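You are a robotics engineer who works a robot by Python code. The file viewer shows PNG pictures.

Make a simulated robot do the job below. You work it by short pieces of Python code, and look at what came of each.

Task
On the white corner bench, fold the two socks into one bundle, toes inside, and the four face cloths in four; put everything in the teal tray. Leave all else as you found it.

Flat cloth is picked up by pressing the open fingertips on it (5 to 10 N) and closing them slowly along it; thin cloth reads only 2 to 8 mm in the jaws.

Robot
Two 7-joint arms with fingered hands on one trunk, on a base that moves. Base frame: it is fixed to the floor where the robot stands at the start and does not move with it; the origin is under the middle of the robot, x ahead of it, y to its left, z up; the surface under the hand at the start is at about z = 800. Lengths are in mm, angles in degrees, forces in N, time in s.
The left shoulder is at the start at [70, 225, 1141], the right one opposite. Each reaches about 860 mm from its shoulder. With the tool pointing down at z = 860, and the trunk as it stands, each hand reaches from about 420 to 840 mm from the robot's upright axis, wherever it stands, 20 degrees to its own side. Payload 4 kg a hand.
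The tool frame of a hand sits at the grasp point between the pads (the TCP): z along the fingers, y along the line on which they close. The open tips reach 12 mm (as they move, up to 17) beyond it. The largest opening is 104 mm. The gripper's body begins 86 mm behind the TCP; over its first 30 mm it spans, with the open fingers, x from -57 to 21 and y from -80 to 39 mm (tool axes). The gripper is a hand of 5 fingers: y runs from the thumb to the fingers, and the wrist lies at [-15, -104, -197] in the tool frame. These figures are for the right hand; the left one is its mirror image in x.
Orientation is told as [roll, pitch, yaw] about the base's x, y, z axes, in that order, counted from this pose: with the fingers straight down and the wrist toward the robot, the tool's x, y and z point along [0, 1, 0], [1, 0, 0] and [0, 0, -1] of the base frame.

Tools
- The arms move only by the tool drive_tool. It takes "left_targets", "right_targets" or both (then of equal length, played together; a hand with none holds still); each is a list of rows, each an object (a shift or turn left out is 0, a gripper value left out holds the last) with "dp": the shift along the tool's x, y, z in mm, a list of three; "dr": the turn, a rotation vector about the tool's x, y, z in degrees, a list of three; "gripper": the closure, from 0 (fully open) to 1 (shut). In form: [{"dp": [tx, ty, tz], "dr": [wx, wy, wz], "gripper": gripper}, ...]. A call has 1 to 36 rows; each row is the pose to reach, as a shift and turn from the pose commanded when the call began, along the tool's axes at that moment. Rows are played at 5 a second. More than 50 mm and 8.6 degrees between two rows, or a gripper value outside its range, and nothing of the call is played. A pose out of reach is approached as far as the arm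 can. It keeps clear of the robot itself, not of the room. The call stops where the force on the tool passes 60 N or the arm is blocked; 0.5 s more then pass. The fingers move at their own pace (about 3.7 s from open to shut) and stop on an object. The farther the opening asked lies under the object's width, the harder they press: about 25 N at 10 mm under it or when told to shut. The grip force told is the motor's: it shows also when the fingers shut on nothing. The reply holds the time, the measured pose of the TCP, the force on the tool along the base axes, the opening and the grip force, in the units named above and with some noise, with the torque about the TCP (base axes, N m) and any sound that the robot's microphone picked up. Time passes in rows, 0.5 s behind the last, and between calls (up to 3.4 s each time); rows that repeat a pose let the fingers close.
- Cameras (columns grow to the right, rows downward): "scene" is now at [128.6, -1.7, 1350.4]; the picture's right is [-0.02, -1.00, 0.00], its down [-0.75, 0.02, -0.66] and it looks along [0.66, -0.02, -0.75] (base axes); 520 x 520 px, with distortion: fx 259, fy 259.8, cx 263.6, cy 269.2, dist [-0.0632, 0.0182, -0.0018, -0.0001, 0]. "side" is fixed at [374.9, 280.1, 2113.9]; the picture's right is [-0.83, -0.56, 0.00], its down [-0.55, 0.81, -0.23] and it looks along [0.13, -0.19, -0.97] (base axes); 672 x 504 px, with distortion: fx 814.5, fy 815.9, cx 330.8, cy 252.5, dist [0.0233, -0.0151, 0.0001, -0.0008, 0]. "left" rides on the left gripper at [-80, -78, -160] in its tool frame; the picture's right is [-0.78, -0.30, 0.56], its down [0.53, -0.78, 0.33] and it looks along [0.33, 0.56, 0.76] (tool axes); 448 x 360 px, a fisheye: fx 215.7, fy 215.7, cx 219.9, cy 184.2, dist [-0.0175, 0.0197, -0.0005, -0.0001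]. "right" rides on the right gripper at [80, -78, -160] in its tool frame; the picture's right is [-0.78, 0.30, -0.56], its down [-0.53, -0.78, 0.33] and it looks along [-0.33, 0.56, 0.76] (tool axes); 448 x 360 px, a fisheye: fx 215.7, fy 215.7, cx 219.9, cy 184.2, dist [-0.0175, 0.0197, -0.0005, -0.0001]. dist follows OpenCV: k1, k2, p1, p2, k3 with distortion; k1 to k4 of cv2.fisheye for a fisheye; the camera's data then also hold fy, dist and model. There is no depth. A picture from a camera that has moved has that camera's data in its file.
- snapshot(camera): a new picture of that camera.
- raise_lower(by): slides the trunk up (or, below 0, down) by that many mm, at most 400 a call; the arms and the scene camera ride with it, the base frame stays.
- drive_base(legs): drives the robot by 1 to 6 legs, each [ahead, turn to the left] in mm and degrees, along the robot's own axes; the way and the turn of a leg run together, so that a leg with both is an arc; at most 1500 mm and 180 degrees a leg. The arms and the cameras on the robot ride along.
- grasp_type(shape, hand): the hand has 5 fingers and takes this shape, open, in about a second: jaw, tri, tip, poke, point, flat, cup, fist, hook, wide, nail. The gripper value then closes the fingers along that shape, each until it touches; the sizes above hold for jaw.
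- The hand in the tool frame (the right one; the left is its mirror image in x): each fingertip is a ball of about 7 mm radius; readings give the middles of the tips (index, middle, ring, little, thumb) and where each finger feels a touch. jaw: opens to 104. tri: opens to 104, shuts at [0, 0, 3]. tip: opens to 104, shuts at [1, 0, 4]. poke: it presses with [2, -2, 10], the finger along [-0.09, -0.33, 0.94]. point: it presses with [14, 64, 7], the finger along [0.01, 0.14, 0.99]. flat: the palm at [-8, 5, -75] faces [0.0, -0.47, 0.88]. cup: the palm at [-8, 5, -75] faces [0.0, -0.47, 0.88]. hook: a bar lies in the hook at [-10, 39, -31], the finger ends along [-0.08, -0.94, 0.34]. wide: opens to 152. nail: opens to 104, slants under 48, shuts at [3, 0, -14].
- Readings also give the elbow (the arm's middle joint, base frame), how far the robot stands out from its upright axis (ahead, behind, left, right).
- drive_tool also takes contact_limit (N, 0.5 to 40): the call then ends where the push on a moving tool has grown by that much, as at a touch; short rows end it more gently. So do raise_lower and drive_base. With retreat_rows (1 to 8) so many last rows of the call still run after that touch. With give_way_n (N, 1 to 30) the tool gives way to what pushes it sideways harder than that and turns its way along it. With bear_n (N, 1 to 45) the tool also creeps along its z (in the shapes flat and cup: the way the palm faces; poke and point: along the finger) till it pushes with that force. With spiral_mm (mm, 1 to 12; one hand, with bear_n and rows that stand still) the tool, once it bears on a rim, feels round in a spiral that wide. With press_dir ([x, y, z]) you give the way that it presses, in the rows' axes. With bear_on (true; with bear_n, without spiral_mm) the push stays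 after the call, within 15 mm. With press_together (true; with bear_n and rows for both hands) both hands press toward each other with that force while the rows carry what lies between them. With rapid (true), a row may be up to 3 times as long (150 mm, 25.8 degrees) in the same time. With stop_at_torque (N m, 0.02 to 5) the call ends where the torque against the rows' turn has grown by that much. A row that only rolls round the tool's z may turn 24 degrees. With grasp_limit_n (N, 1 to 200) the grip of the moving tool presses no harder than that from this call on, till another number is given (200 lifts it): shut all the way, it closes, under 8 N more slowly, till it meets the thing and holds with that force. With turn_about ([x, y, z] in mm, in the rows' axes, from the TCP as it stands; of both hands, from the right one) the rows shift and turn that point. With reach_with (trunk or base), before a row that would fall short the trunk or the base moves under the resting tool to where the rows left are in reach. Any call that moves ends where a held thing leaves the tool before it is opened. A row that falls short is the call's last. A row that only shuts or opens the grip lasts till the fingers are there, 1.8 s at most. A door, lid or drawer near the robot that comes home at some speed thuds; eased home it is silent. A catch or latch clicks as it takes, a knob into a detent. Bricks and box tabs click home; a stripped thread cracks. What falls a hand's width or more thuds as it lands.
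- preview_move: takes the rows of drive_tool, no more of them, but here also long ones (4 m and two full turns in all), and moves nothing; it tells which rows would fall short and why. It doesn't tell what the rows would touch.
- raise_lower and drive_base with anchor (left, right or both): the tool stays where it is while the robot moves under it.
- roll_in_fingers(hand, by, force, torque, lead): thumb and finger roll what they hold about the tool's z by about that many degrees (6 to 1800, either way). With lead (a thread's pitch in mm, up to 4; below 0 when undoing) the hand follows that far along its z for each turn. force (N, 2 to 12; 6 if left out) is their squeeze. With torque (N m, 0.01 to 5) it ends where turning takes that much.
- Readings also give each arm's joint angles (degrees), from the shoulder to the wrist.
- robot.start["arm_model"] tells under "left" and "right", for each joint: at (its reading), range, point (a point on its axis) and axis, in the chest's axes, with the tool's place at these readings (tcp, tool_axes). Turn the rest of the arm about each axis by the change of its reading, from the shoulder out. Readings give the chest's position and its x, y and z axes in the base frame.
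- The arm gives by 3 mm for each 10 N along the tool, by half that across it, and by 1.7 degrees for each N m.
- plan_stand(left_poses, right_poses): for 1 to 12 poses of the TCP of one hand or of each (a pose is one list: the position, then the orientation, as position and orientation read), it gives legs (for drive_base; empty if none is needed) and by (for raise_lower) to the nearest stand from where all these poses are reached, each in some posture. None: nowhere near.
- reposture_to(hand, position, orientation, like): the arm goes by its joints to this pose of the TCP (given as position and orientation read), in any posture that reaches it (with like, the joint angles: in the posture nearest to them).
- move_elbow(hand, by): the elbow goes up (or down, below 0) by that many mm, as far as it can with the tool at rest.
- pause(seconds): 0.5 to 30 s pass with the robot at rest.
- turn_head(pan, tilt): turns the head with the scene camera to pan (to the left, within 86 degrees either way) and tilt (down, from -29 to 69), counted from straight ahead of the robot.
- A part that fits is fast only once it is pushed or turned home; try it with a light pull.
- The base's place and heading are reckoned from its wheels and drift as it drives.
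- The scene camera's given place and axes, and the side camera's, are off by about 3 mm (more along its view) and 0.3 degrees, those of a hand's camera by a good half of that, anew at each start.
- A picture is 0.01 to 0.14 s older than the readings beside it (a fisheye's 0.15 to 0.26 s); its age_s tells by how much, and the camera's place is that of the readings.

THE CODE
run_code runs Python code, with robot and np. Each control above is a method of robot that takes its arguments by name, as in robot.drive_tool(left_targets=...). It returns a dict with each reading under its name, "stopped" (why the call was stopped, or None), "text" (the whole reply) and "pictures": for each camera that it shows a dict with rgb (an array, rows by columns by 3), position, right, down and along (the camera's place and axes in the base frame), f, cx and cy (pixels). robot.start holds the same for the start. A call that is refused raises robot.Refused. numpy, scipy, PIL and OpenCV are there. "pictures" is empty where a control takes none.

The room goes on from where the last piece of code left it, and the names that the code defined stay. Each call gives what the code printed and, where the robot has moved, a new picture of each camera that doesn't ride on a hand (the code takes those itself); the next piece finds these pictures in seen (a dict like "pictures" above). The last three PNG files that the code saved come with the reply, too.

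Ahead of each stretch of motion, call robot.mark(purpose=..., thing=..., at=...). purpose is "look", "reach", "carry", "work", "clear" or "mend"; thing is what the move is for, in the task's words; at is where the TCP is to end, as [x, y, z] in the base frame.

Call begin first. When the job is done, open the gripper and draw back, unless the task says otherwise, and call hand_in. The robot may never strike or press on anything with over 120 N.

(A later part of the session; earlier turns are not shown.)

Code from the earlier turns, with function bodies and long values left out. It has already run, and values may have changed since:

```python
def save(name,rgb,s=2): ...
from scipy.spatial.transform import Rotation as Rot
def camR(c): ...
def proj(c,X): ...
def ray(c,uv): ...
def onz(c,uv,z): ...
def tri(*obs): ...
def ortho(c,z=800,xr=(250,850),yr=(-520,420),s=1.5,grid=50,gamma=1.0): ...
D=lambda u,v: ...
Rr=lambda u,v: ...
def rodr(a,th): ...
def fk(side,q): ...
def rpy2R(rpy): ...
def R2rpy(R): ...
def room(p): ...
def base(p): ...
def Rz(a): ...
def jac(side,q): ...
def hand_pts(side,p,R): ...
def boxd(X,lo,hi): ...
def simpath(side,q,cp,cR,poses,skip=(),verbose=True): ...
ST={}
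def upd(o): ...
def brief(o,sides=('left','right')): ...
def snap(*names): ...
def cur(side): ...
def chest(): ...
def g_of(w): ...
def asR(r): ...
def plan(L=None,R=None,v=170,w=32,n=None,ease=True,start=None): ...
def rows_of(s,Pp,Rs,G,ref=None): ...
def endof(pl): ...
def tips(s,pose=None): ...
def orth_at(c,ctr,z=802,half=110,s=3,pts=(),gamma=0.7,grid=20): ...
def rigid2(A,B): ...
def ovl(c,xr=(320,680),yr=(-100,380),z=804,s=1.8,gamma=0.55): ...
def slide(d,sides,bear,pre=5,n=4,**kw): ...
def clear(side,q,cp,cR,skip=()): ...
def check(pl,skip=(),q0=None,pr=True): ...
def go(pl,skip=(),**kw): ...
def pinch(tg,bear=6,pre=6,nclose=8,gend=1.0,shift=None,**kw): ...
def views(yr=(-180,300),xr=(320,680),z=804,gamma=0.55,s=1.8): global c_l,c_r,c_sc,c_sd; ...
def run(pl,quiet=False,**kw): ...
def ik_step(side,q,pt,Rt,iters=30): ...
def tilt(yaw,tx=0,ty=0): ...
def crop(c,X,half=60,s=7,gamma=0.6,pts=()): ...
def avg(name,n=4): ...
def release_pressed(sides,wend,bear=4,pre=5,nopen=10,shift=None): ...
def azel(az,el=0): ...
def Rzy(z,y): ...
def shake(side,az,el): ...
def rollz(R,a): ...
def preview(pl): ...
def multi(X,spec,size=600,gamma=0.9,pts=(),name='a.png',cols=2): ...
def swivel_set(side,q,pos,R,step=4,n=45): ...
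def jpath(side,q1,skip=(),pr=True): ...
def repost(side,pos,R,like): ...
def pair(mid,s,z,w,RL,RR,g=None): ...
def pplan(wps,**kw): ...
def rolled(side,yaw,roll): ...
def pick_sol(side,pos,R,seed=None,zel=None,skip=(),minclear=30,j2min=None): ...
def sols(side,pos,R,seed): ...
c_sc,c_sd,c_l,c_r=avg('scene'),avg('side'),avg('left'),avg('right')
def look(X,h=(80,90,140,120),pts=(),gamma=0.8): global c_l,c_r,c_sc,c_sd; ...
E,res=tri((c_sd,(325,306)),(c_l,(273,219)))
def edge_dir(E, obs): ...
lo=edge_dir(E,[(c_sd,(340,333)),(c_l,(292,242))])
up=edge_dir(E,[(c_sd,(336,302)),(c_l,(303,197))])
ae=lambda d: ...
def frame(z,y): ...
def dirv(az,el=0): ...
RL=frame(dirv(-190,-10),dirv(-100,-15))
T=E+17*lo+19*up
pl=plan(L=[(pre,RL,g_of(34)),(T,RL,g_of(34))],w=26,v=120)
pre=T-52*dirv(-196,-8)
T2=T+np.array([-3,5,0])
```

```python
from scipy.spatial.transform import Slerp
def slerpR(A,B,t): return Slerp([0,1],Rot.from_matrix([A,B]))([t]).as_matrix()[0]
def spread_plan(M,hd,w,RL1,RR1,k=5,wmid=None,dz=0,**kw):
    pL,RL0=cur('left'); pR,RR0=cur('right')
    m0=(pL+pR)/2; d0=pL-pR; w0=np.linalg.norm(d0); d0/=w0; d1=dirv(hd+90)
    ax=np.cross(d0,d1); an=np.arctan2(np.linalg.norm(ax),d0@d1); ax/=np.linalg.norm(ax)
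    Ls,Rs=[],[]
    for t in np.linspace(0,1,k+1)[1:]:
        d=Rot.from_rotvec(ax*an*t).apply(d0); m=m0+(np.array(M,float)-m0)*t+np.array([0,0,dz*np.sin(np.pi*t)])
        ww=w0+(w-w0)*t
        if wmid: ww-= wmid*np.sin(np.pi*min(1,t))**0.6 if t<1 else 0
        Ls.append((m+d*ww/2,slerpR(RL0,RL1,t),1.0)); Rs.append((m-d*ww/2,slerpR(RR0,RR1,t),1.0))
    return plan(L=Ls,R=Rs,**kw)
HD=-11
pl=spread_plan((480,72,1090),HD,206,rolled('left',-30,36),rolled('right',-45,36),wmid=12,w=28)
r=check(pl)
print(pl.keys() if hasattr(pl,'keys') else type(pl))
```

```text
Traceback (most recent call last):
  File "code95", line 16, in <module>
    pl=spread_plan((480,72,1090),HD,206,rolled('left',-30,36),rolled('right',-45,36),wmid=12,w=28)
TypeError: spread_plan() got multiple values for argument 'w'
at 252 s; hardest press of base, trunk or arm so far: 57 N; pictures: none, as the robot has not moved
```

```python
def spread_plan(M,hd,W,RL1,RR1,k=5,wmid=0,dz=0,**kw):
    pL,RL0=cur('left'); pR,RR0=cur('right')
    m0=(pL+pR)/2; d0=pL-pR; w0=np.linalg.norm(d0); d0/=w0; d1=dirv(hd+90)
    ax=np.cross(d0,d1); an=np.arctan2(np.linalg.norm(ax),d0@d1); ax/=np.linalg.norm(ax)
    Ls,Rs=[],[]
    for t in np.linspace(0,1,k+1)[1:]:
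        d=Rot.from_rotvec(ax*an*t).apply(d0); m=m0+(np.array(M,float)-m0)*t+np.array([0,0,dz*np.sin(np.pi*t)])
        ww=w0+(W-w0)*t-(wmid*np.sin(np.pi*t)**0.6 if t<1 else 0)
        Ls.append((m+d*ww/2,slerpR(RL0,RL1,t),1.0)); Rs.append((m-d*ww/2,slerpR(RR0,RR1,t),1.0))
    return plan(L=Ls,R=Rs,**kw)
HD=-11
pl=spread_plan((480,72,1090),HD,206,rolled('left',-30,36),rolled('right',-45,36),wmid=12,w=28)
r=check(pl)
print(pl.keys() if hasattr(pl,'keys') else type(pl))
for a,b in zip(pl['left'],pl['right']): print(a[0].round(),b[0].round(),np.linalg.norm(a[0]-b[0]).round())
```

```text
left rows 23 maxerr 0.1 q [68, 81, -74, 135, 72, -39, 65] elb [ 386.  634. 1252.] worst ('trayF', 46, 0) min|j6| 38
right rows 23 maxerr 0.2 q [63, 37, -69, 134, 29, -90, 117] elb [ 162. -312. 1153.] worst ('wallR', -77, 14) min|j6| 58
hands gap min 125 at 0 NOT OK
dict_keys(['left', 'right'])
[476. 125. 962.] [ 440.   76. 1169.] 216.0
[[ 0. -0. -1.]
 [ 0. -1.  0.]
 [-1. -0. -0.]] [[-1.  0. -1.]
 [ 0.  1.  0.]
 [ 1. -0. -1.]] 3.0
1.0 1.0 0.0
at 252 s; hardest press of base, trunk or arm so far: 57 N; pictures: none, as the robot has not moved
```

```python
for M,yl,yr,rl,rr in [((490,160,1085),-40,-25,36,36),((490,160,1085),-40,-10,36,36),((490,160,1085),-40,-25,36,55),((490,160,1070),-40,-10,36,55),((500,170,1070),-40,5,36,45),((520,170,1070),-40,-20,36,45)]:
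    pl=spread_plan(M,-8,206,rolled('left',yl,rl),rolled('right',yr,rr),wmid=12,w=28)
    print(M,yl,yr,rl,rr); r=check(pl)
```

```text
(490, 160, 1085) -40 -25 36 36
left rows 19 maxerr 0.1 q [58, 96, -67, 127, 115, -36, 13] elb [ 321.  671. 1287.] worst ('trayF', 47, 0) min|j6| 36
right rows 19 maxerr 0.0 q [64, 29, -72, 127, 34, -77, 104] elb [ 201. -284. 1148.] worst ('wallR', -46, 12) min|j6| 57
hands gap min 125 at 0 NOT OK
(490, 160, 1085) -40 -10 36 36
left rows 16 maxerr 0.1 q [58, 96, -67, 127, 115, -36, 13] elb [ 321.  671. 1287.] worst ('trayF', 48, 0) min|j6| 36
right rows 16 maxerr 0.0 q [64, 33, -69, 123, 48, -64, 85] elb [ 184. -299. 1154.] worst ('wallR', -42, 11) min|j6| 57
hands gap min 125 at 0 NOT OK
(490, 160, 1085) -40 -25 36 55
left rows 19 maxerr 0.1 q [58, 96, -67, 127, 115, -36, 13] elb [ 321.  671. 1287.] worst ('trayF', 47, 0) min|j6| 36
right rows 19 maxerr 0.1 q [44, 33, -60, 129, 26, -59, 103] elb [ 130. -280. 1075.] worst ('wallR', -53, 12) min|j6| 44
hands gap min 125 at 0 NOT OK
(490, 160, 1070) -40 -10 36 55
left rows 16 maxerr 0.1 q [56, 95, -68, 127, 114, -34, 11] elb [ 324.  670. 1286.] worst ('trayF', 48, 0) min|j6| 34
right rows 16 maxerr 0.2 q [48, 37, -61, 121, 49, -44, 80] elb [ 125. -299. 1097.] worst ('wallR', -47, 12) min|j6| 41
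hands gap min 125 at 0 NOT OK
(500, 170, 1070) -40 5 36 45
left rows 14 maxerr 0.2 q [55, 95, -68, 124, 118, -35, 7] elb [ 323.  671. 1287.] worst ('trayF', 49, 0) min|j6| 35
right rows 14 maxerr 0.2 q [59, 33, -66, 111, 70, -48, 56] elb [ 171. -296. 1132.] worst ('wallR', -30, 11) min|j6| 48
hands gap min 125 at 0 NOT OK
(520, 170, 1070) -40 -20 36 45
left rows 18 maxerr 0.1 q [56, 93, -68, 120, 119, -38, 6] elb [ 334.  666. 1278.] worst ('trayF', 47, 0) min|j6| 38
right rows 18 maxerr 0.2 q [55, 29, -67, 120, 34, -62, 96] elb [ 180. -277. 1111.] worst ('wallR', -37, 12) min|j6| 50
hands gap min 125 at 0 NOT OK
at 252 s; hardest press of base, trunk or arm so far: 57 N; pictures: none, as the robot has not moved
```

```python
def Q(side): return np.array(ST[side+'_joint angles'],float)
def swiv(side,q,pos,R):
    cp,cR=chest(); out=[]
    for s in swivel_set(side,np.array(q,float),np.array(pos,float),R):
        out.append((s,cp+cR@fk(side,s)[2][3]))
    out.sort(key=lambda t:t[1][2]); return out
pR,RR=cur('right')
S=swiv('right',Q('right'),pR,RR)
for s,e in S[:8]: print(s.round(0),e.round(0))
pl=spread_plan((485,90,1085),-11,206,rolled('left',-35,36),rolled('right',-35,40),wmid=12,w=28)
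for k in (0,2,4):
    r=check(pl,q0={'right':S[k][0]}) if True else None
print(r.keys())
print(type(pl['left']),len(pl['left']),[np.shape(x) for x in pl['left']])
```

```text
[  61.   -5.  -32.   70.   99. -115.   -1.] [ 294. -131. 1129.]
[  61.   -4.  -33.   70.  100. -114.   -1.] [ 294. -135. 1130.]
[  63.   -2.  -36.   70.  103. -112.   -2.] [ 294. -146. 1136.]
[  64.    0.  -40.   70.  107. -109.   -3.] [ 293. -157. 1143.]
[  66.    2.  -44.   70.  110. -107.   -3.] [ 292. -167. 1151.]
[  67.    3.  -47.   70.  113. -104.   -4.] [ 291. -176. 1160.]
[  69.    5.  -51.   70.  116. -102.   -5.] [ 291. -185. 1169.]
[  71.    6.  -55.   70.  119. -100.   -7.] [ 290. -192. 1178.]
Traceback (most recent call last):
  File "code98", line 13, in <module>
    r=check(pl,q0={'right':S[k][0]}) if True else None
      ~~~~~^^^^^^^^^^^^^^^^^^^^^^^^^
  File "code19", line 17, in check
    q=np.array(ST[s+'_joint angles'] if q0 is None else q0[s],float); worst=('',999,None); em=0; H[s]=[]; j6=999
                                                        ~~^^^
KeyError: 'left'
at 252 s; hardest press of base, trunk or arm so far: 57 N; pictures: none, as the robot has not moved
```

```python
def sub(pl,a,b): return {s:tuple(x[a:b] for x in pl[s]) for s in pl}
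pl=spread_plan((485,90,1085),-11,206,rolled('left',-35,36),rolled('right',-35,40),wmid=12,w=28)
N=len(pl['left'][0]); print(N)
r=check(pl,q0={'right':S[1][0],'left':Q('left')}); print(r)
for cut in (6,7,8,9):
    print('cut',cut)
    r=check(sub(pl,0,cut))
```

```text
21
left rows 21 maxerr 0.1 q [65, 84, -72, 131, 86, -37, 48] elb [ 375.  643. 1256.] worst ('trayF', 46, 0) min|j6| 37
right rows 21 maxerr 0.2 q [29, 17, -34, 133, 20, -92, 77] elb [ 128. -192. 1002.] worst ('rail', 36, 9) min|j6| 87
hands gap min 125 at 0 OK
{'ok': True, 'left': array([ 65.46034751,  83.69439598, -72.34848065, 131.19353931,
        85.64454597, -36.89498949,  47.64602329]), 'right': array([ 28.66831287,  17.25286092, -34.01964332, 132.58597157,
        20.37012376, -91.87886729,  76.52996362])}
cut 6
left rows 6 maxerr 0.1 q [56, 49, -74, 81, 135, -76, -8] elb [ 469.  503. 1150.] worst ('trayF', 46, 0) min|j6| 76
right rows 6 maxerr 0.2 q [68, 25, -57, 92, 114, -78, 11] elb [ 222. -276. 1168.] worst ('brk', -31, 4) min|j6| 78
hands gap min 125 at 0 NOT OK
cut 7
left rows 7 maxerr 0.1 q [57, 52, -73, 85, 133, -72, -6] elb [ 464.  519. 1159.] worst ('trayF', 46, 0) min|j6| 72
right rows 7 maxerr 0.2 q [67, 28, -57, 96, 111, -74, 16] elb [ 207. -288. 1167.] worst ('brk', -35, 6) min|j6| 74
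hands gap min 125 at 0 NOT OK
cut 8
left rows 8 maxerr 0.1 q [57, 55, -73, 89, 132, -69, -4] elb [ 458.  535. 1167.] worst ('trayF', 46, 0) min|j6| 69
right rows 8 maxerr 0.2 q [66, 31, -57, 100, 108, -70, 21] elb [ 193. -299. 1166.] worst ('brk', -38, 7) min|j6| 70
hands gap min 125 at 0 NOT OK
cut 9
left rows 9 maxerr 0.1 q [57, 59, -73, 93, 131, -65, -2] elb [ 451.  549. 1176.] worst ('trayF', 46, 0) min|j6| 65
right rows 9 maxerr 0.2 q [66, 34, -57, 103, 104, -66, 26] elb [ 179. -308. 1167.] worst ('wallR', -40, 8) min|j6| 66
hands gap min 125 at 0 NOT OK
at 252 s; hardest press of base, trunk or arm so far: 57 N; pictures: none, as the robot has not moved
```

```python
pL,RLc=cur('left')
SL=swiv('left',Q('left'),pL,RLc)
for s,e in SL[:16:3]:
    print('L',s.round(0),e.round(0)); r=check(pl,q0={'right':S[1][0],'left':s})
robot.mark(purpose="work",thing="green face cloth",at=[465,-11,1085])
o=robot.move_elbow(hand='right',by=-60); upd(o); brief(o)
```

```text
L [  39.   18.  -28.   56.  100. -115.   -5.] [ 425.  365. 1037.]
left rows 21 maxerr 0.1 q [10, 46, 3, 131, 73, -79, 39] elb [ 346.  559. 1052.] worst ('trayF', 39, 0) min|j6| 79
right rows 21 maxerr 0.2 q [29, 17, -34, 133, 20, -92, 77] elb [ 128. -192. 1002.] worst ('rail', 36, 9) min|j6| 87
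hands gap min 125 at 0 OK
L [  42.   22.  -38.   56.  109. -110.   -6.] [ 438.  381. 1052.]
left rows 21 maxerr 0.1 q [11, 64, -7, 131, 79, -61, 43] elb [ 359.  617. 1135.] worst ('trayF', 41, 0) min|j6| 61
right rows 21 maxerr 0.2 q [29, 17, -34, 133, 20, -92, 77] elb [ 128. -192. 1002.] worst ('rail', 36, 9) min|j6| 87
hands gap min 125 at 0 OK
L [  46.   26.  -51.   56.  119. -105.   -9.] [ 454.  394. 1071.]
left rows 21 maxerr 0.1 q [29, 79, -32, 131, 84, -44, 47] elb [ 370.  641. 1219.] worst ('trayF', 42, 0) min|j6| 44
right rows 21 maxerr 0.2 q [29, 17, -34, 133, 20, -92, 77] elb [ 128. -192. 1002.] worst ('rail', 36, 9) min|j6| 87
hands gap min 125 at 0 OK
L [  51.   29.  -64.   56.  129. -100.  -12.] [ 468.  402. 1093.]
left rows 21 maxerr 0.1 q [48, 83, -54, 131, 85, -39, 47] elb [ 373.  643. 1243.] worst ('trayF', 44, 0) min|j6| 39
right rows 21 maxerr 0.2 q [29, 17, -34, 133, 20, -92, 77] elb [ 128. -192. 1002.] worst ('rail', 36, 9) min|j6| 87
hands gap min 125 at 0 OK
L [ 57.  31. -77.  56. 138. -96. -16.] [ 482.  404. 1115.]
left rows 21 maxerr 0.1 q [65, 84, -72, 131, 86, -37, 48] elb [ 375.  643. 1256.] worst ('trayF', 46, 0) min|j6| 37
right rows 21 maxerr 0.2 q [29, 17, -34, 133, 20, -92, 77] elb [ 128. -192. 1002.] worst ('rail', 36, 9) min|j6| 87
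hands gap min 125 at 0 OK
L [ 62.  31. -90.  56. 148. -92. -20.] [ 493.  402. 1138.]
left rows 21 maxerr 0.1 q [83, 84, -91, 131, 86, -35, 48] elb [ 376.  642. 1267.] worst ('trayF', 47, 0) min|j6| 35
right rows 21 maxerr 0.2 q [29, 17, -34, 133, 20, -92, 77] elb [ 128. -192. 1002.] worst ('rail', 36, 9) min|j6| 87
hands gap min 125 at 0 OK
t 252.8 stopped: None
  left [475.6, 124.2, 960.8] [-80.0, 14.7, -97.2] F [-0.8, 5.3, 1.8] w 4.8 gf 24.8 q [57, 31, -77, 56, 138, -96, -16] elb [482.0, 405.0, 1115.0]
  right [440.0, 79.9, 1170.0] [50.1, 0.2, 70.1] F [-2.2, -0.7, -0.7] w 0.4 gf 24.8 q [62, -3, -34, 70, 101, -113, -1] elb [294.0, -138.0, 1131.0]
  * hardest press of base, trunk or arm so far: 57 N
  * stops so far: 2
at 253 s; hardest press of base, trunk or arm so far: 57 N; pictures: scene, side
```

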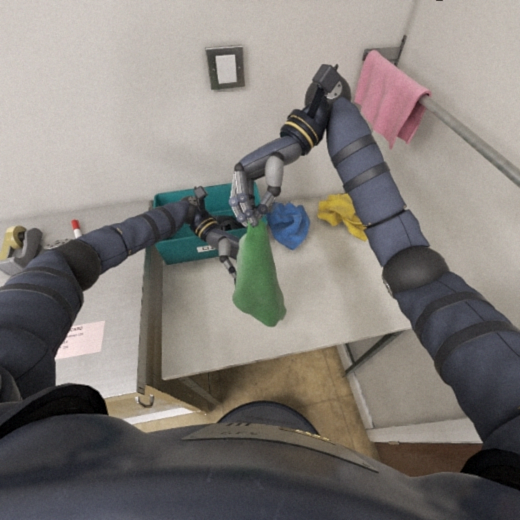

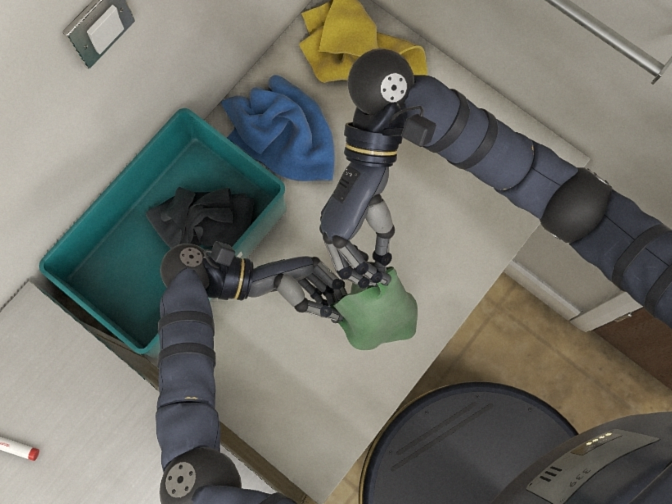

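```python
o=robot.move_elbow(hand='left',by=-60); upd(o); brief(o,('left',))
pl=spread_plan((485,90,1085),-11,206,rolled('left',-35,36),rolled('right',-35,40),wmid=12,w=28)
N=len(pl['left'][0])
o=go(sub(pl,0,6))
def fit_go(pl,skip=()):
    r=check(pl,skip=skip)
    if not r['ok']:
        o=robot.move_elbow(hand='right',by=-90); upd(o); brief(o,('right',))
    return go(pl,skip=skip)
o=fit_go(sub(pl,6,N))
```

```text
t 254.8 stopped: None
  left [475.3, 123.5, 960.3] [-80.0, 14.8, -97.2] F [-1.0, 5.3, 2.5] w 4.8 gf 24.7 q [44, 25, -46, 56, 115, -106, -8] elb [448.0, 389.0, 1063.0]
  * hardest press of base, trunk or arm so far: 57 N
  * stops so far: 2
left rows 6 maxerr 0.1 q [37, 40, -39, 81, 113, -91, 2] elb [ 431.  481. 1073.] worst ('trayF', 41, 0) min|j6| 91
right rows 6 maxerr 0.1 q [52, 9, -29, 92, 92, -100, 17] elb [ 239. -194. 1088.] worst ('brk', 45, 5) min|j6| 100
hands gap min 125 at 0 OK
t 256.5 stopped: None
  left [485.7, 151.5, 986.1] [-67.0, 15.3, -79.8] F [-1.1, 3.4, 1.5] w 4.8 gf 24.5 q [36, 39, -38, 81, 112, -91, 2] elb [428.0, 479.0, 1070.0]
  right [442.7, 45.0, 1155.9] [47.6, 2.2, 42.4] F [0.6, -0.8, -1.4] w 0.0 gf 25.3 q [57, 16, -39, 92, 100, -91, 16] elb [231.0, -231.0, 1113.0]
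  * left joints allow a turn about the tool's z of: [60.0, -150.0]
  * right joints allow a turn about the tool's z of: [150.0, -80.0]
  * hardest press of base, trunk or arm so far: 57 N
  * stops so far: 2
left rows 15 maxerr 0.1 q [18, 74, -19, 131, 82, -50, 45] elb [ 365.  635. 1189.] worst ('counter', 90, 0) min|j6| 50
right rows 15 maxerr 0.2 q [38, 28, -45, 132, 26, -86, 90] elb [ 131. -254. 1048.] worst ('wallR', -16, 7) min|j6| 74
hands gap min 146 at 0 NOT OK
t 257.7 stopped: None
  right [443.9, 45.8, 1155.1] [47.7, 2.2, 42.5] F [-0.9, -2.1, -0.8] w 0.0 gf 25.3 q [48, -1, -17, 92, 81, -112, 16] elb [250.0, -137.0, 1066.0]
  * right hand out of reach, approached as far as the arm can: row 1
  * hardest press of base, trunk or arm so far: 57 N
  * stops so far: 2
left rows 15 maxerr 0.1 q [18, 74, -19, 131, 82, -50, 46] elb [ 367.  636. 1187.] worst ('counter', 90, 0) min|j6| 50
right rows 15 maxerr 0.0 q [23, 7, -27, 133, 15, -96, 65] elb [ 128. -132.  977.] worst ('rail', 54, 3) min|j6| 96
hands gap min 146 at 0 OK
t 261.1 stopped: None
  left [503.7, 190.7, 1084.8] [-35.8, 0.1, -35.0] F [1.6, -0.5, -1.9] w 4.4 gf 24.7 q [18, 74, -19, 132, 82, -51, 46] elb [366.0, 635.0, 1186.0]
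  right [465.8, -10.6, 1085.4] [40.4, 0.0, -34.9] F [-1.0, 0.1, 0.5] w 0.4 gf 24.3 q [27, 15, -32, 133, 19, -93, 74] elb [127.0, -177.0, 994.0]
  * left joints allow a turn about the tool's z of: [210.0, -130.0]
  * right joints allow a turn about the tool's z of: [30.0, -250.0]
  * hardest press of base, trunk or arm so far: 57 N
  * stops so far: 2
at 261 s; hardest press of base, trunk or arm so far: 57 N; pictures: scene, side
```

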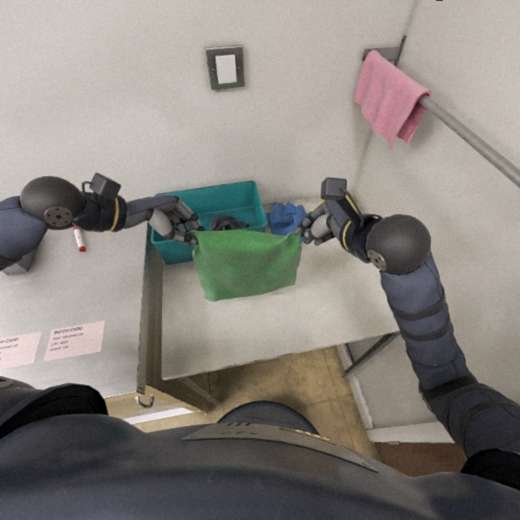

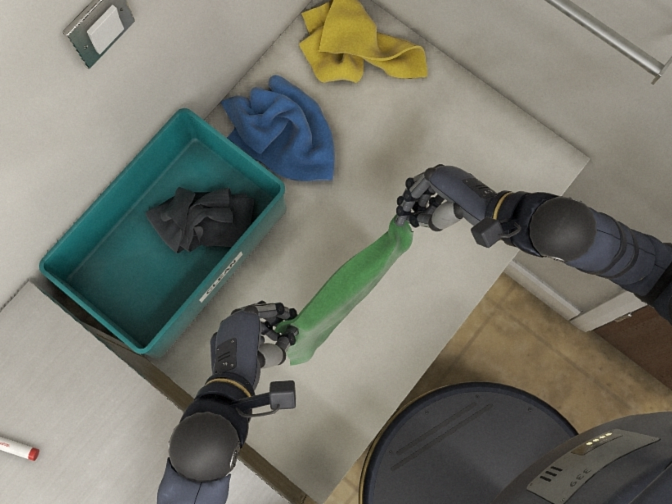

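```python
look([485,90,1000],h=(90,120,170,170))
```

```text
at 262 s; hardest press of base, trunk or arm so far: 57 N; pictures: a.png
```

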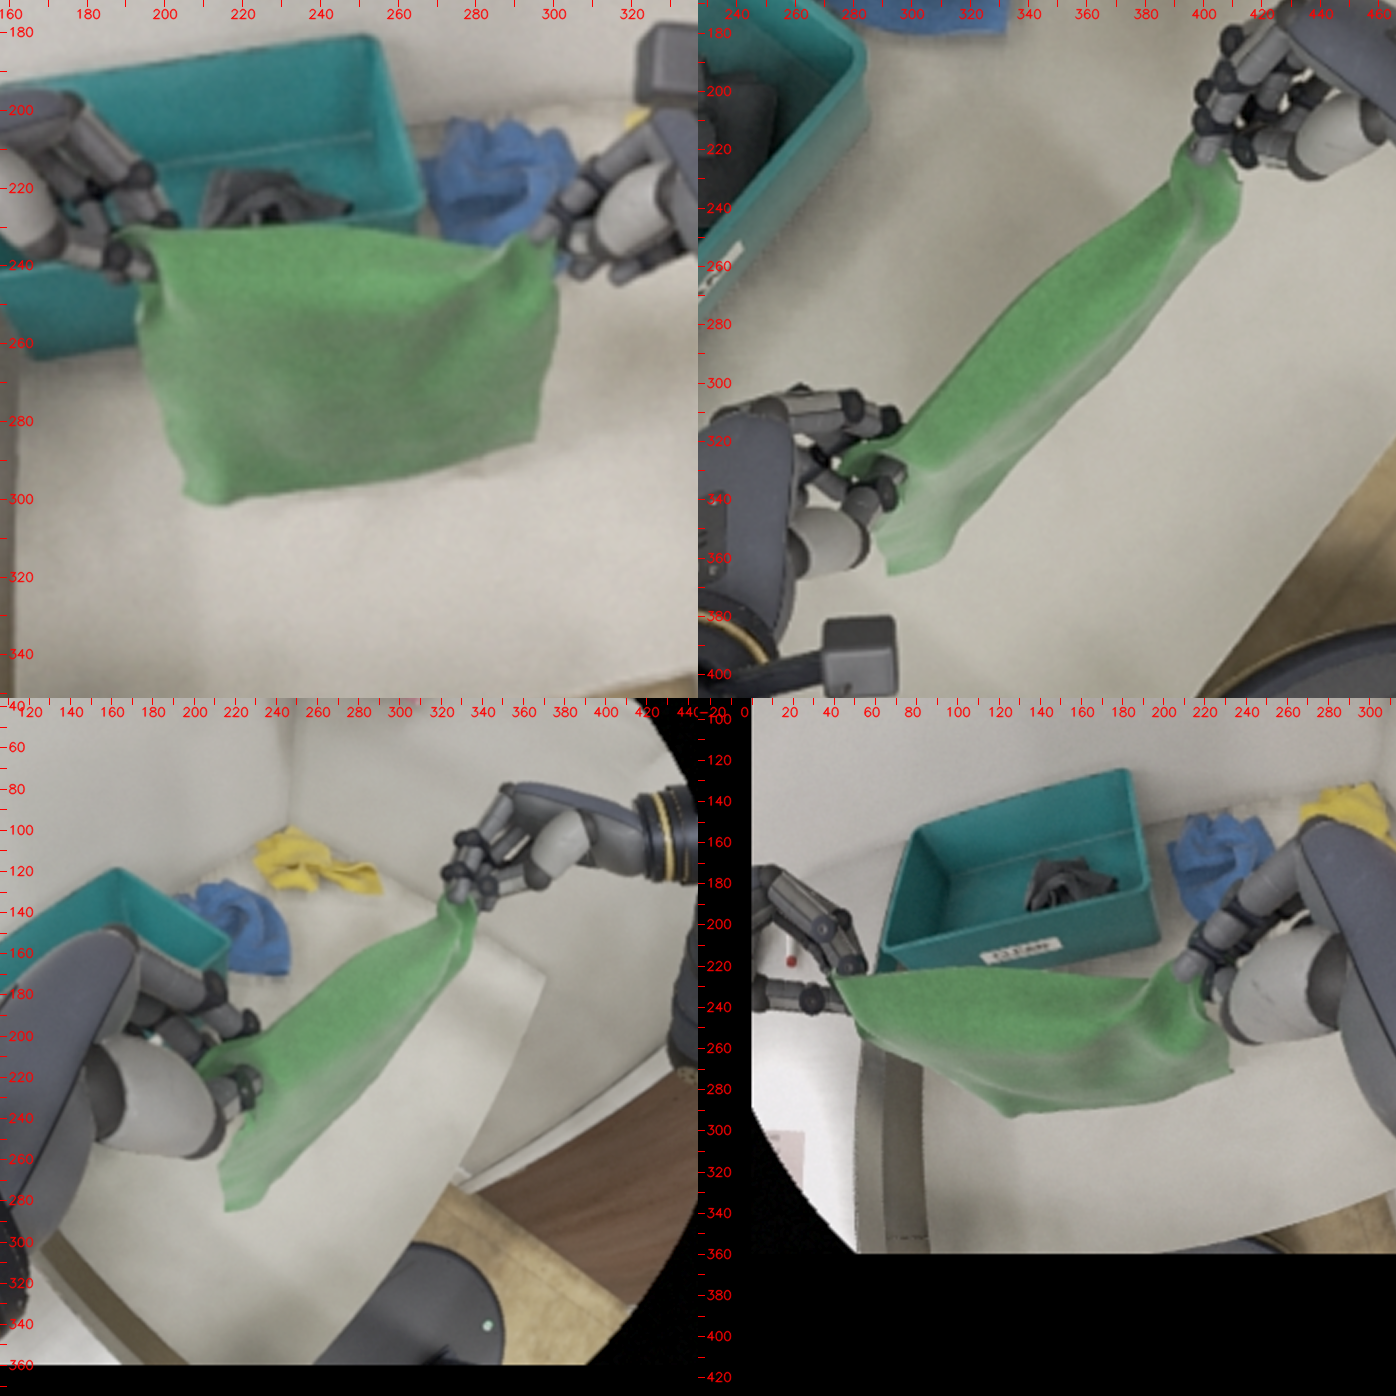

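```python
print(tri((c_sc,(205,299)),(c_sd,(292,366)),(c_l,(216,284))))
print(tri((c_sc,(295,285)),(c_sd,(413,231)),(c_r,(233,272))))
HD=-11; fw=dirv(HD); lt=dirv(HD+90)
M0=np.array([485,90.])
print(pair(M0,0,1000,210,rolled('left',-35,36),rolled('right',-35,40)))
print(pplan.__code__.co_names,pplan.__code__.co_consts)
```

```text
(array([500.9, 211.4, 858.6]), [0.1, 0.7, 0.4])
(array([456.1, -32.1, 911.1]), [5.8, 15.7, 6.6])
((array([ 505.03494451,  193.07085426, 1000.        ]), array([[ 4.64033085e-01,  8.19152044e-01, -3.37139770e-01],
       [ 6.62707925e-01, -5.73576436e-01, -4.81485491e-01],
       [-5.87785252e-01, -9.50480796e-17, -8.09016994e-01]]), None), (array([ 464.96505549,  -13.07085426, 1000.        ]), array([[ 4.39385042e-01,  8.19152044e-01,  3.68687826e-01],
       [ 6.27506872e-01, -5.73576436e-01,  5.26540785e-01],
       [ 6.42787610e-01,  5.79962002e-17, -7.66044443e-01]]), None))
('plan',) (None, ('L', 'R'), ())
at 262 s; hardest press of base, trunk or arm so far: 57 N; pictures: none, as the robot has not moved
```

```python
W=208
wps=[pair(M0,s,z,W,rolled('left',yl,r),rolled('right',yr,r+3),1.0) for s,z,yl,yr,r in
     [(-45,1066,-35,-32,35),(-72,1040,-35,-30,33),(-50,1018,-33,-30,31),(0,975,-30,-30,27),(50,926,-28,-30,22),(97,877,-26,-30,18)]]
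pl=pplan(wps,v=120,w=25)
r=check(pl)
if r['ok']:
    robot.mark(purpose="work",thing="green face cloth",at=wps[-1][0][0].round().tolist())
    o=go(pl)
    views(yr=(-150,330),xr=(330,690))
```

```text
left rows 15 maxerr 0.1 q [19, 48, -36, 107, 40, -52, 43] elb [ 372.  549. 1062.] worst ('trayF', 14, 14) min|j6| 33
right rows 15 maxerr 0.1 q [28, 11, -45, 93, 9, -68, 61] elb [ 143. -158.  993.] worst ('wallR', 68, 4) min|j6| 68
hands gap min 106 at 14 OK
left rows 15 maxerr 0.1 q [19, 48, -36, 107, 40, -52, 43] elb [ 372.  549. 1062.] worst ('trayF', 14, 14) min|j6| 33
right rows 15 maxerr 0.1 q [28, 11, -45, 93, 9, -68, 61] elb [ 143. -158.  993.] worst ('wallR', 68, 4) min|j6| 68
hands gap min 106 at 14 OK
t 265.8 stopped: None
  left [599.9, 171.8, 876.7] [-18.2, -0.1, -26.0] F [-0.5, -3.1, 0.0] w 2.2 gf 24.9 q [19, 48, -37, 107, 40, -52, 44] elb [373.0, 549.0, 1064.0]
  right [559.6, -31.0, 877.1] [21.0, -0.1, -29.9] F [0.7, 1.8, 1.2] w 0.0 gf 24.8 q [28, 11, -44, 93, 9, -68, 60] elb [141.0, -158.0, 992.0]
  * left joints allow a turn about the tool's z of: [190.0, -140.0]
  * right joints allow a turn about the tool's z of: [60.0, -150.0]
  * hardest press of base, trunk or arm so far: 57 N
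  * stops so far: 2
at 266 s; hardest press of base, trunk or arm so far: 57 N; pictures: scene, side, hands.png, o1.png
```

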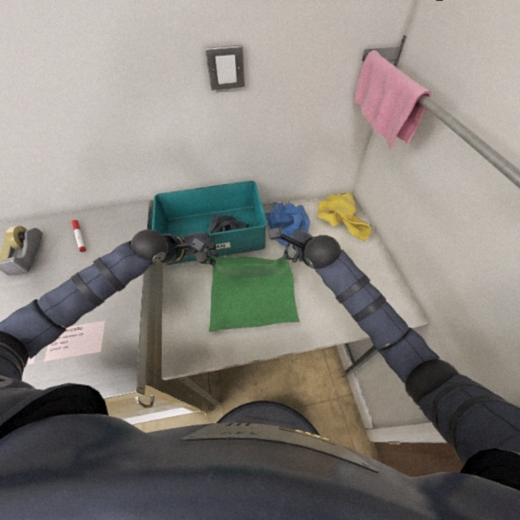

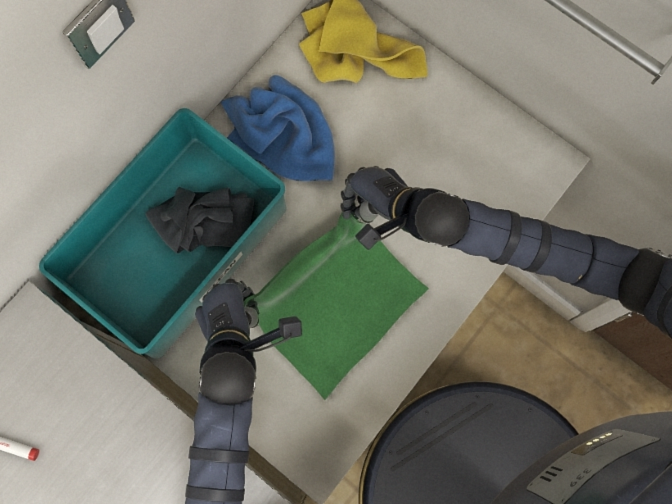

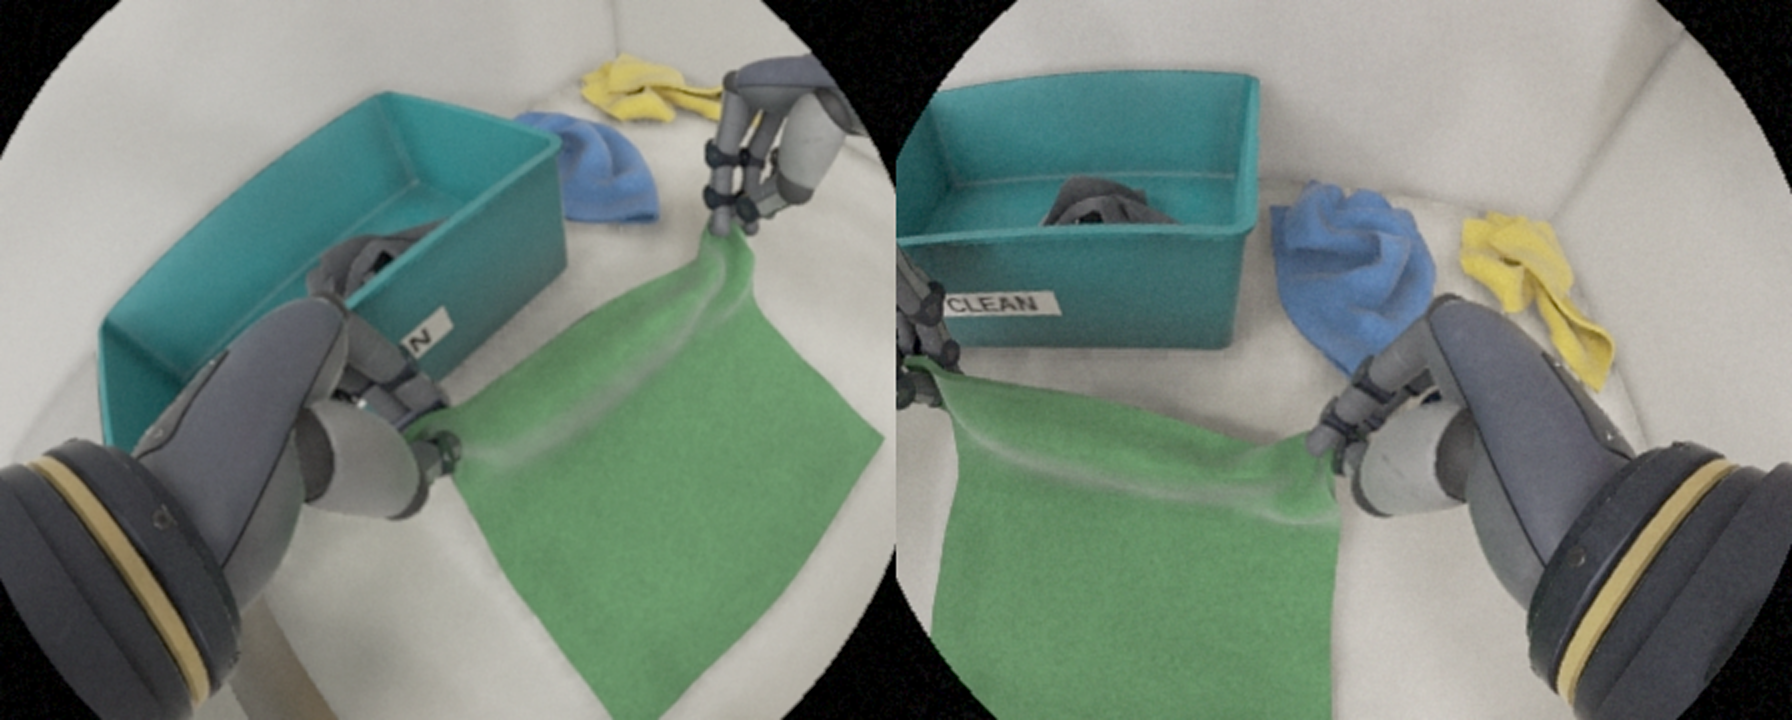

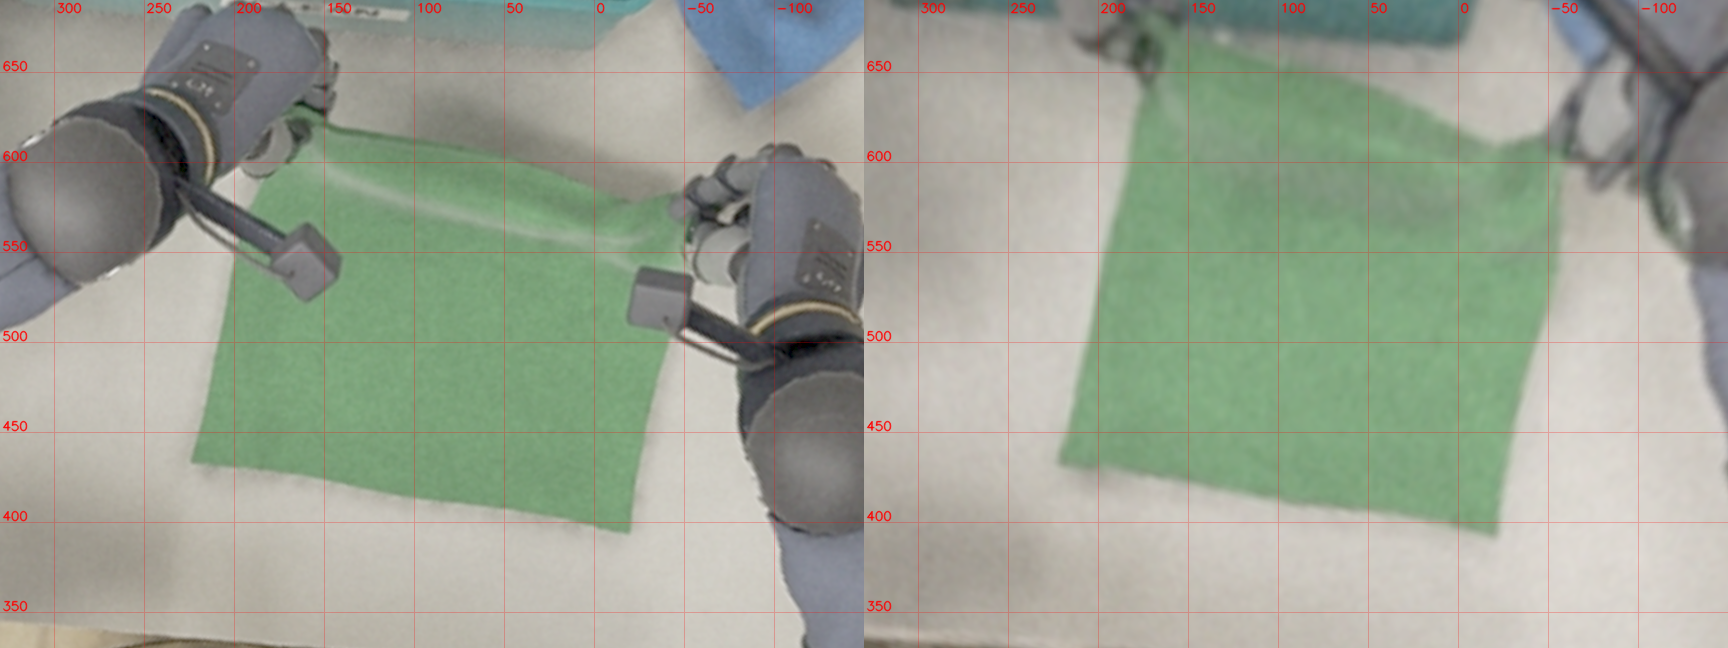

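```python
BL=np.array([433,223.]); BR=np.array([393,-20.5])
def fold_back(BL,BR,W,end=24,lat=0,yl=-22,yr=-24,zend=822):
    global HD,fw,lt
    d=BL-BR; HD=np.degrees(np.arctan2(d[1],d[0]))-90; fw=dirv(HD); lt=dirv(HD+90)
    B=(BL+BR)/2+lat*lt[:2]
    return [pair(B,s,z,W,rolled('left',yl,r),rolled('right',yr,r),1.0) for s,z,r in
         [(112,876,17),(end+38,856,14),(end+12,837,11),(end,zend,10)]]
wps=fold_back(BL,BR,208,end=24,lat=-1)
pl=pplan(wps,v=100,w=25)
robot.mark(purpose="work",thing="green face cloth",at=wps[-1][0][0].round().tolist())
o=go(pl)
views(yr=(-100,300),xr=(330,620),s=2.1)
```

```text
left rows 10 maxerr 0.1 q [-5, 47, -39, 126, 4, -61, 64] elb [ 285.  580. 1038.] worst ('trayF', 21, 0) min|j6| 52
right rows 10 maxerr 0.2 q [13, 21, -53, 111, -3, -74, 62] elb [  43. -172.  970.] worst ('trayF', 77, 0) min|j6| 68
hands gap min 51 at 9 OK
t 268.5 stopped: None
  left [453.3, 199.3, 823.6] [-10.1, -0.1, -22.1] F [0.7, -3.1, -0.9] w 2.2 gf 25.2 q [-5, 47, -39, 126, 4, -60, 64] elb [286.0, 581.0, 1039.0]
  right [420.6, -5.9, 824.5] [10.0, 0.1, -24.2] F [0.9, 1.8, 2.9] w 0.0 gf 24.7 q [13, 21, -53, 112, -3, -75, 62] elb [45.0, -171.0, 970.0]
  * left joints allow a turn about the tool's z of: [50.0, -90.0]
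  * right joints allow a turn about the tool's z of: [60.0, -250.0]
  * hardest press of base, trunk or arm so far: 57 N
  * stops so far: 2
at 268 s; hardest press of base, trunk or arm so far: 57 N; pictures: scene, side, hands.png, o1.png
```

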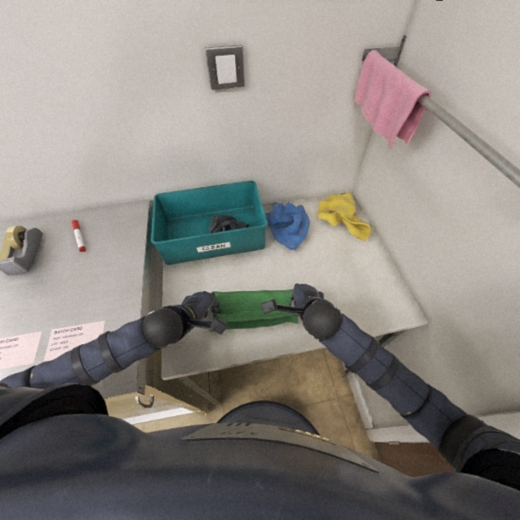

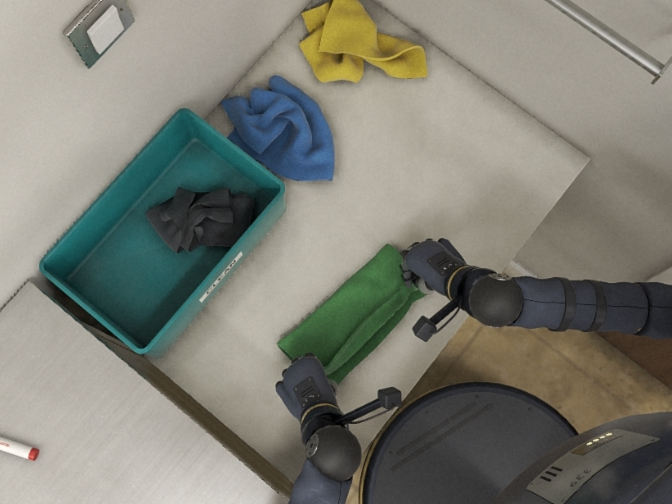

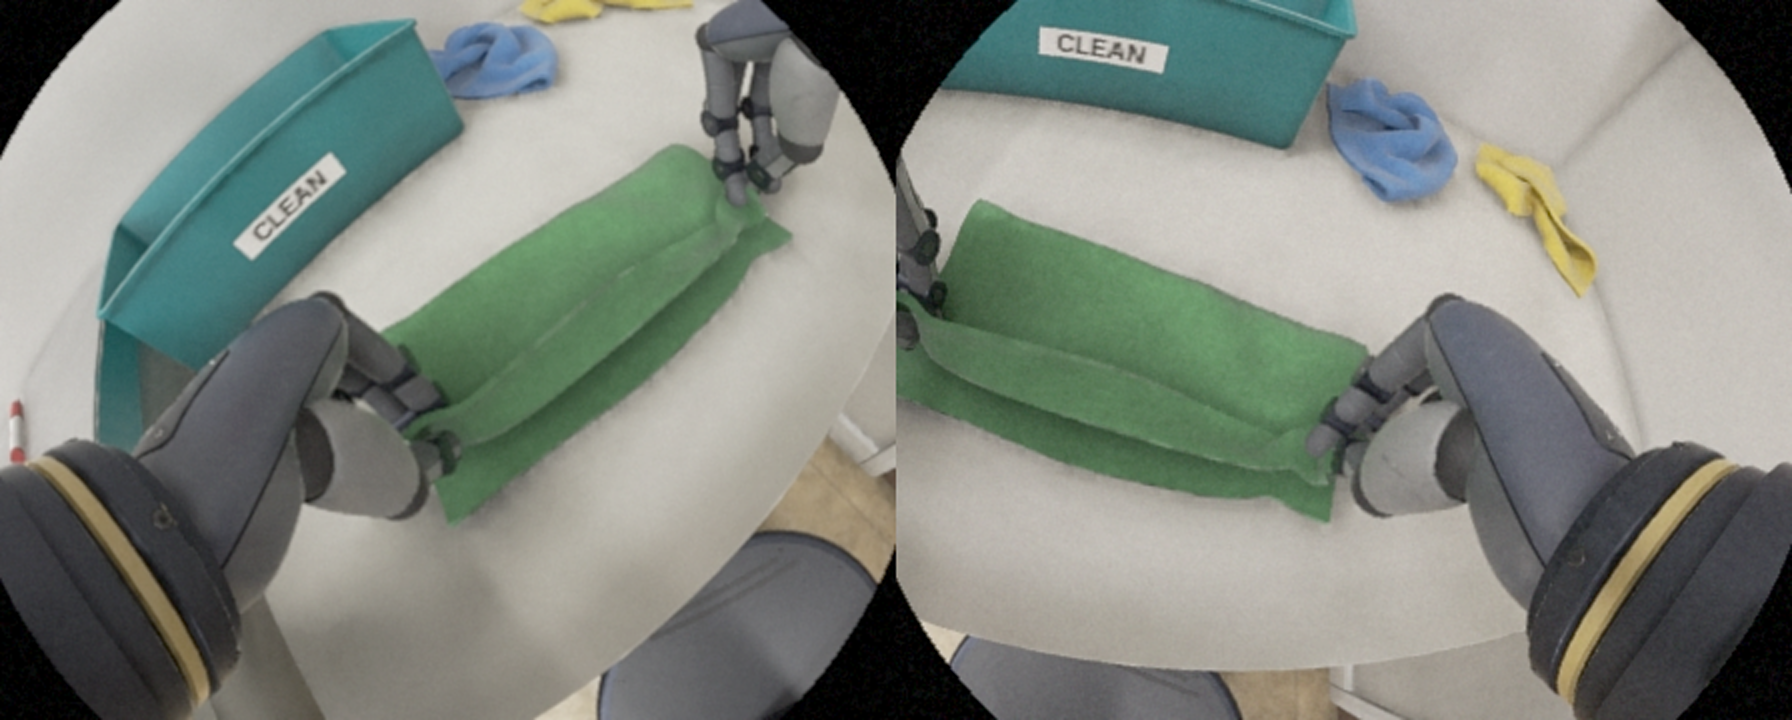

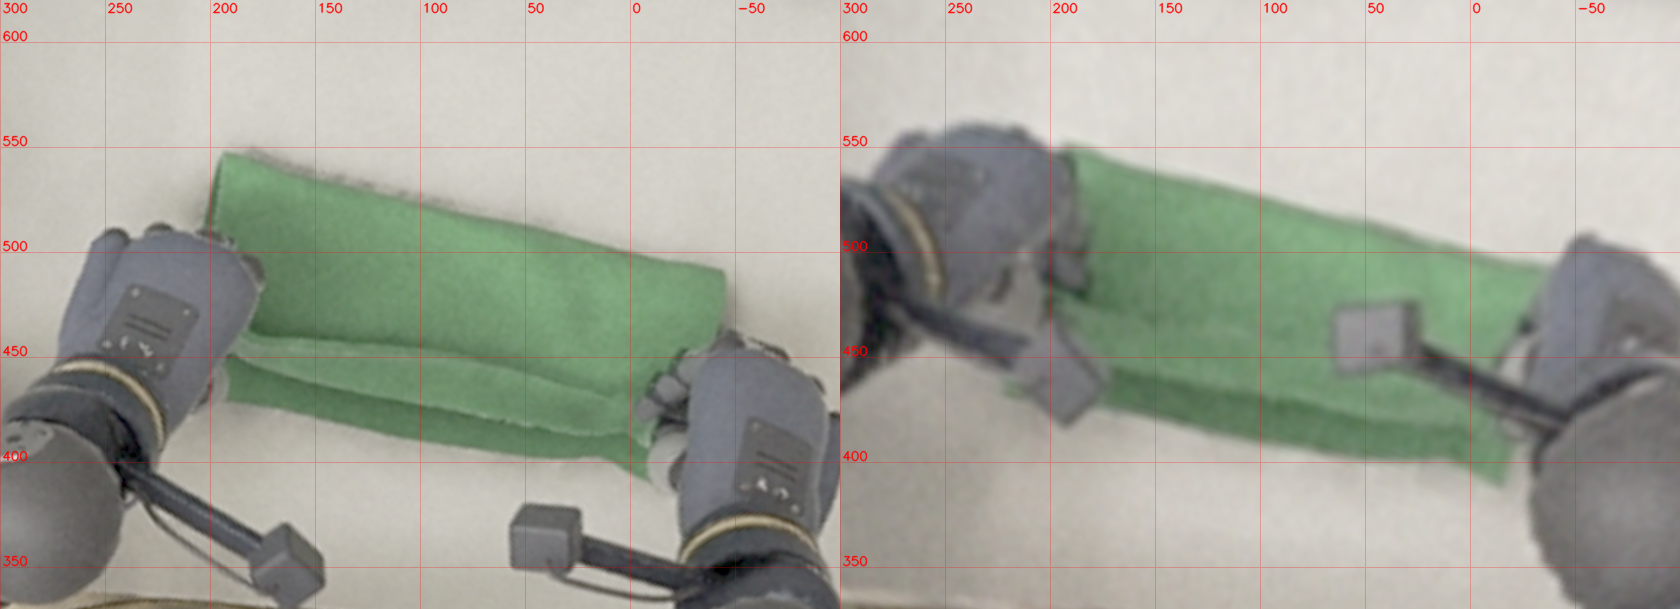

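```python
pL,RLc=cur('left'); pR,RRc=cur('right')
pit=Rot.from_rotvec(-np.radians(14)*lt).as_matrix()
print((pit@np.array([0,0,-1.])).round(2))
wl=[(pL+fw*12+np.array([0,0,24]),pit@RLc,1.0)]
wr=[(pR+fw*36+np.array([0,0,25])+lt*0,pit@RRc,1.0)]
print(np.linalg.norm(wl[0][0]-wr[0][0]))
o=go(plan(L=wl,R=wr,v=60,w=20))
views(yr=(-100,300),xr=(330,620),s=2.1)
```

```text
[ 0.24 -0.04 -0.97]
209.29334423792034
left rows 6 maxerr 0.1 q [-11, 46, -38, 129, -16, -56, 69] elb [ 259.  587. 1036.] worst ('counter', 55, 0) min|j6| 56
right rows 6 maxerr 0.1 q [12, 21, -53, 112, -15, -64, 67] elb [  37. -170.  969.] worst ('wallR', 85, 1) min|j6| 64
hands gap min 53 at 0 OK
t 270.0 stopped: None
  left [464.3, 196.7, 847.2] [-7.1, -13.3, -22.6] F [0.6, -4.2, -2.0] w 2.2 gf 25.2 q [-10, 46, -39, 129, -16, -57, 69] elb [262.0, 588.0, 1038.0]
  right [454.6, -11.0, 847.1] [13.5, -13.2, -24.2] F [-0.8, 4.1, -0.5] w 0.0 gf 25.2 q [11, 21, -53, 111, -15, -63, 66] elb [35.0, -169.0, 969.0]
  * left joints allow a turn about the tool's z of: [70.0, -100.0]
  * right joints allow a turn about the tool's z of: [60.0, -350.0]
  * hardest press of base, trunk or arm so far: 57 N
  * stops so far: 2
at 270 s; hardest press of base, trunk or arm so far: 57 N; pictures: scene, side, hands.png, o1.png
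```

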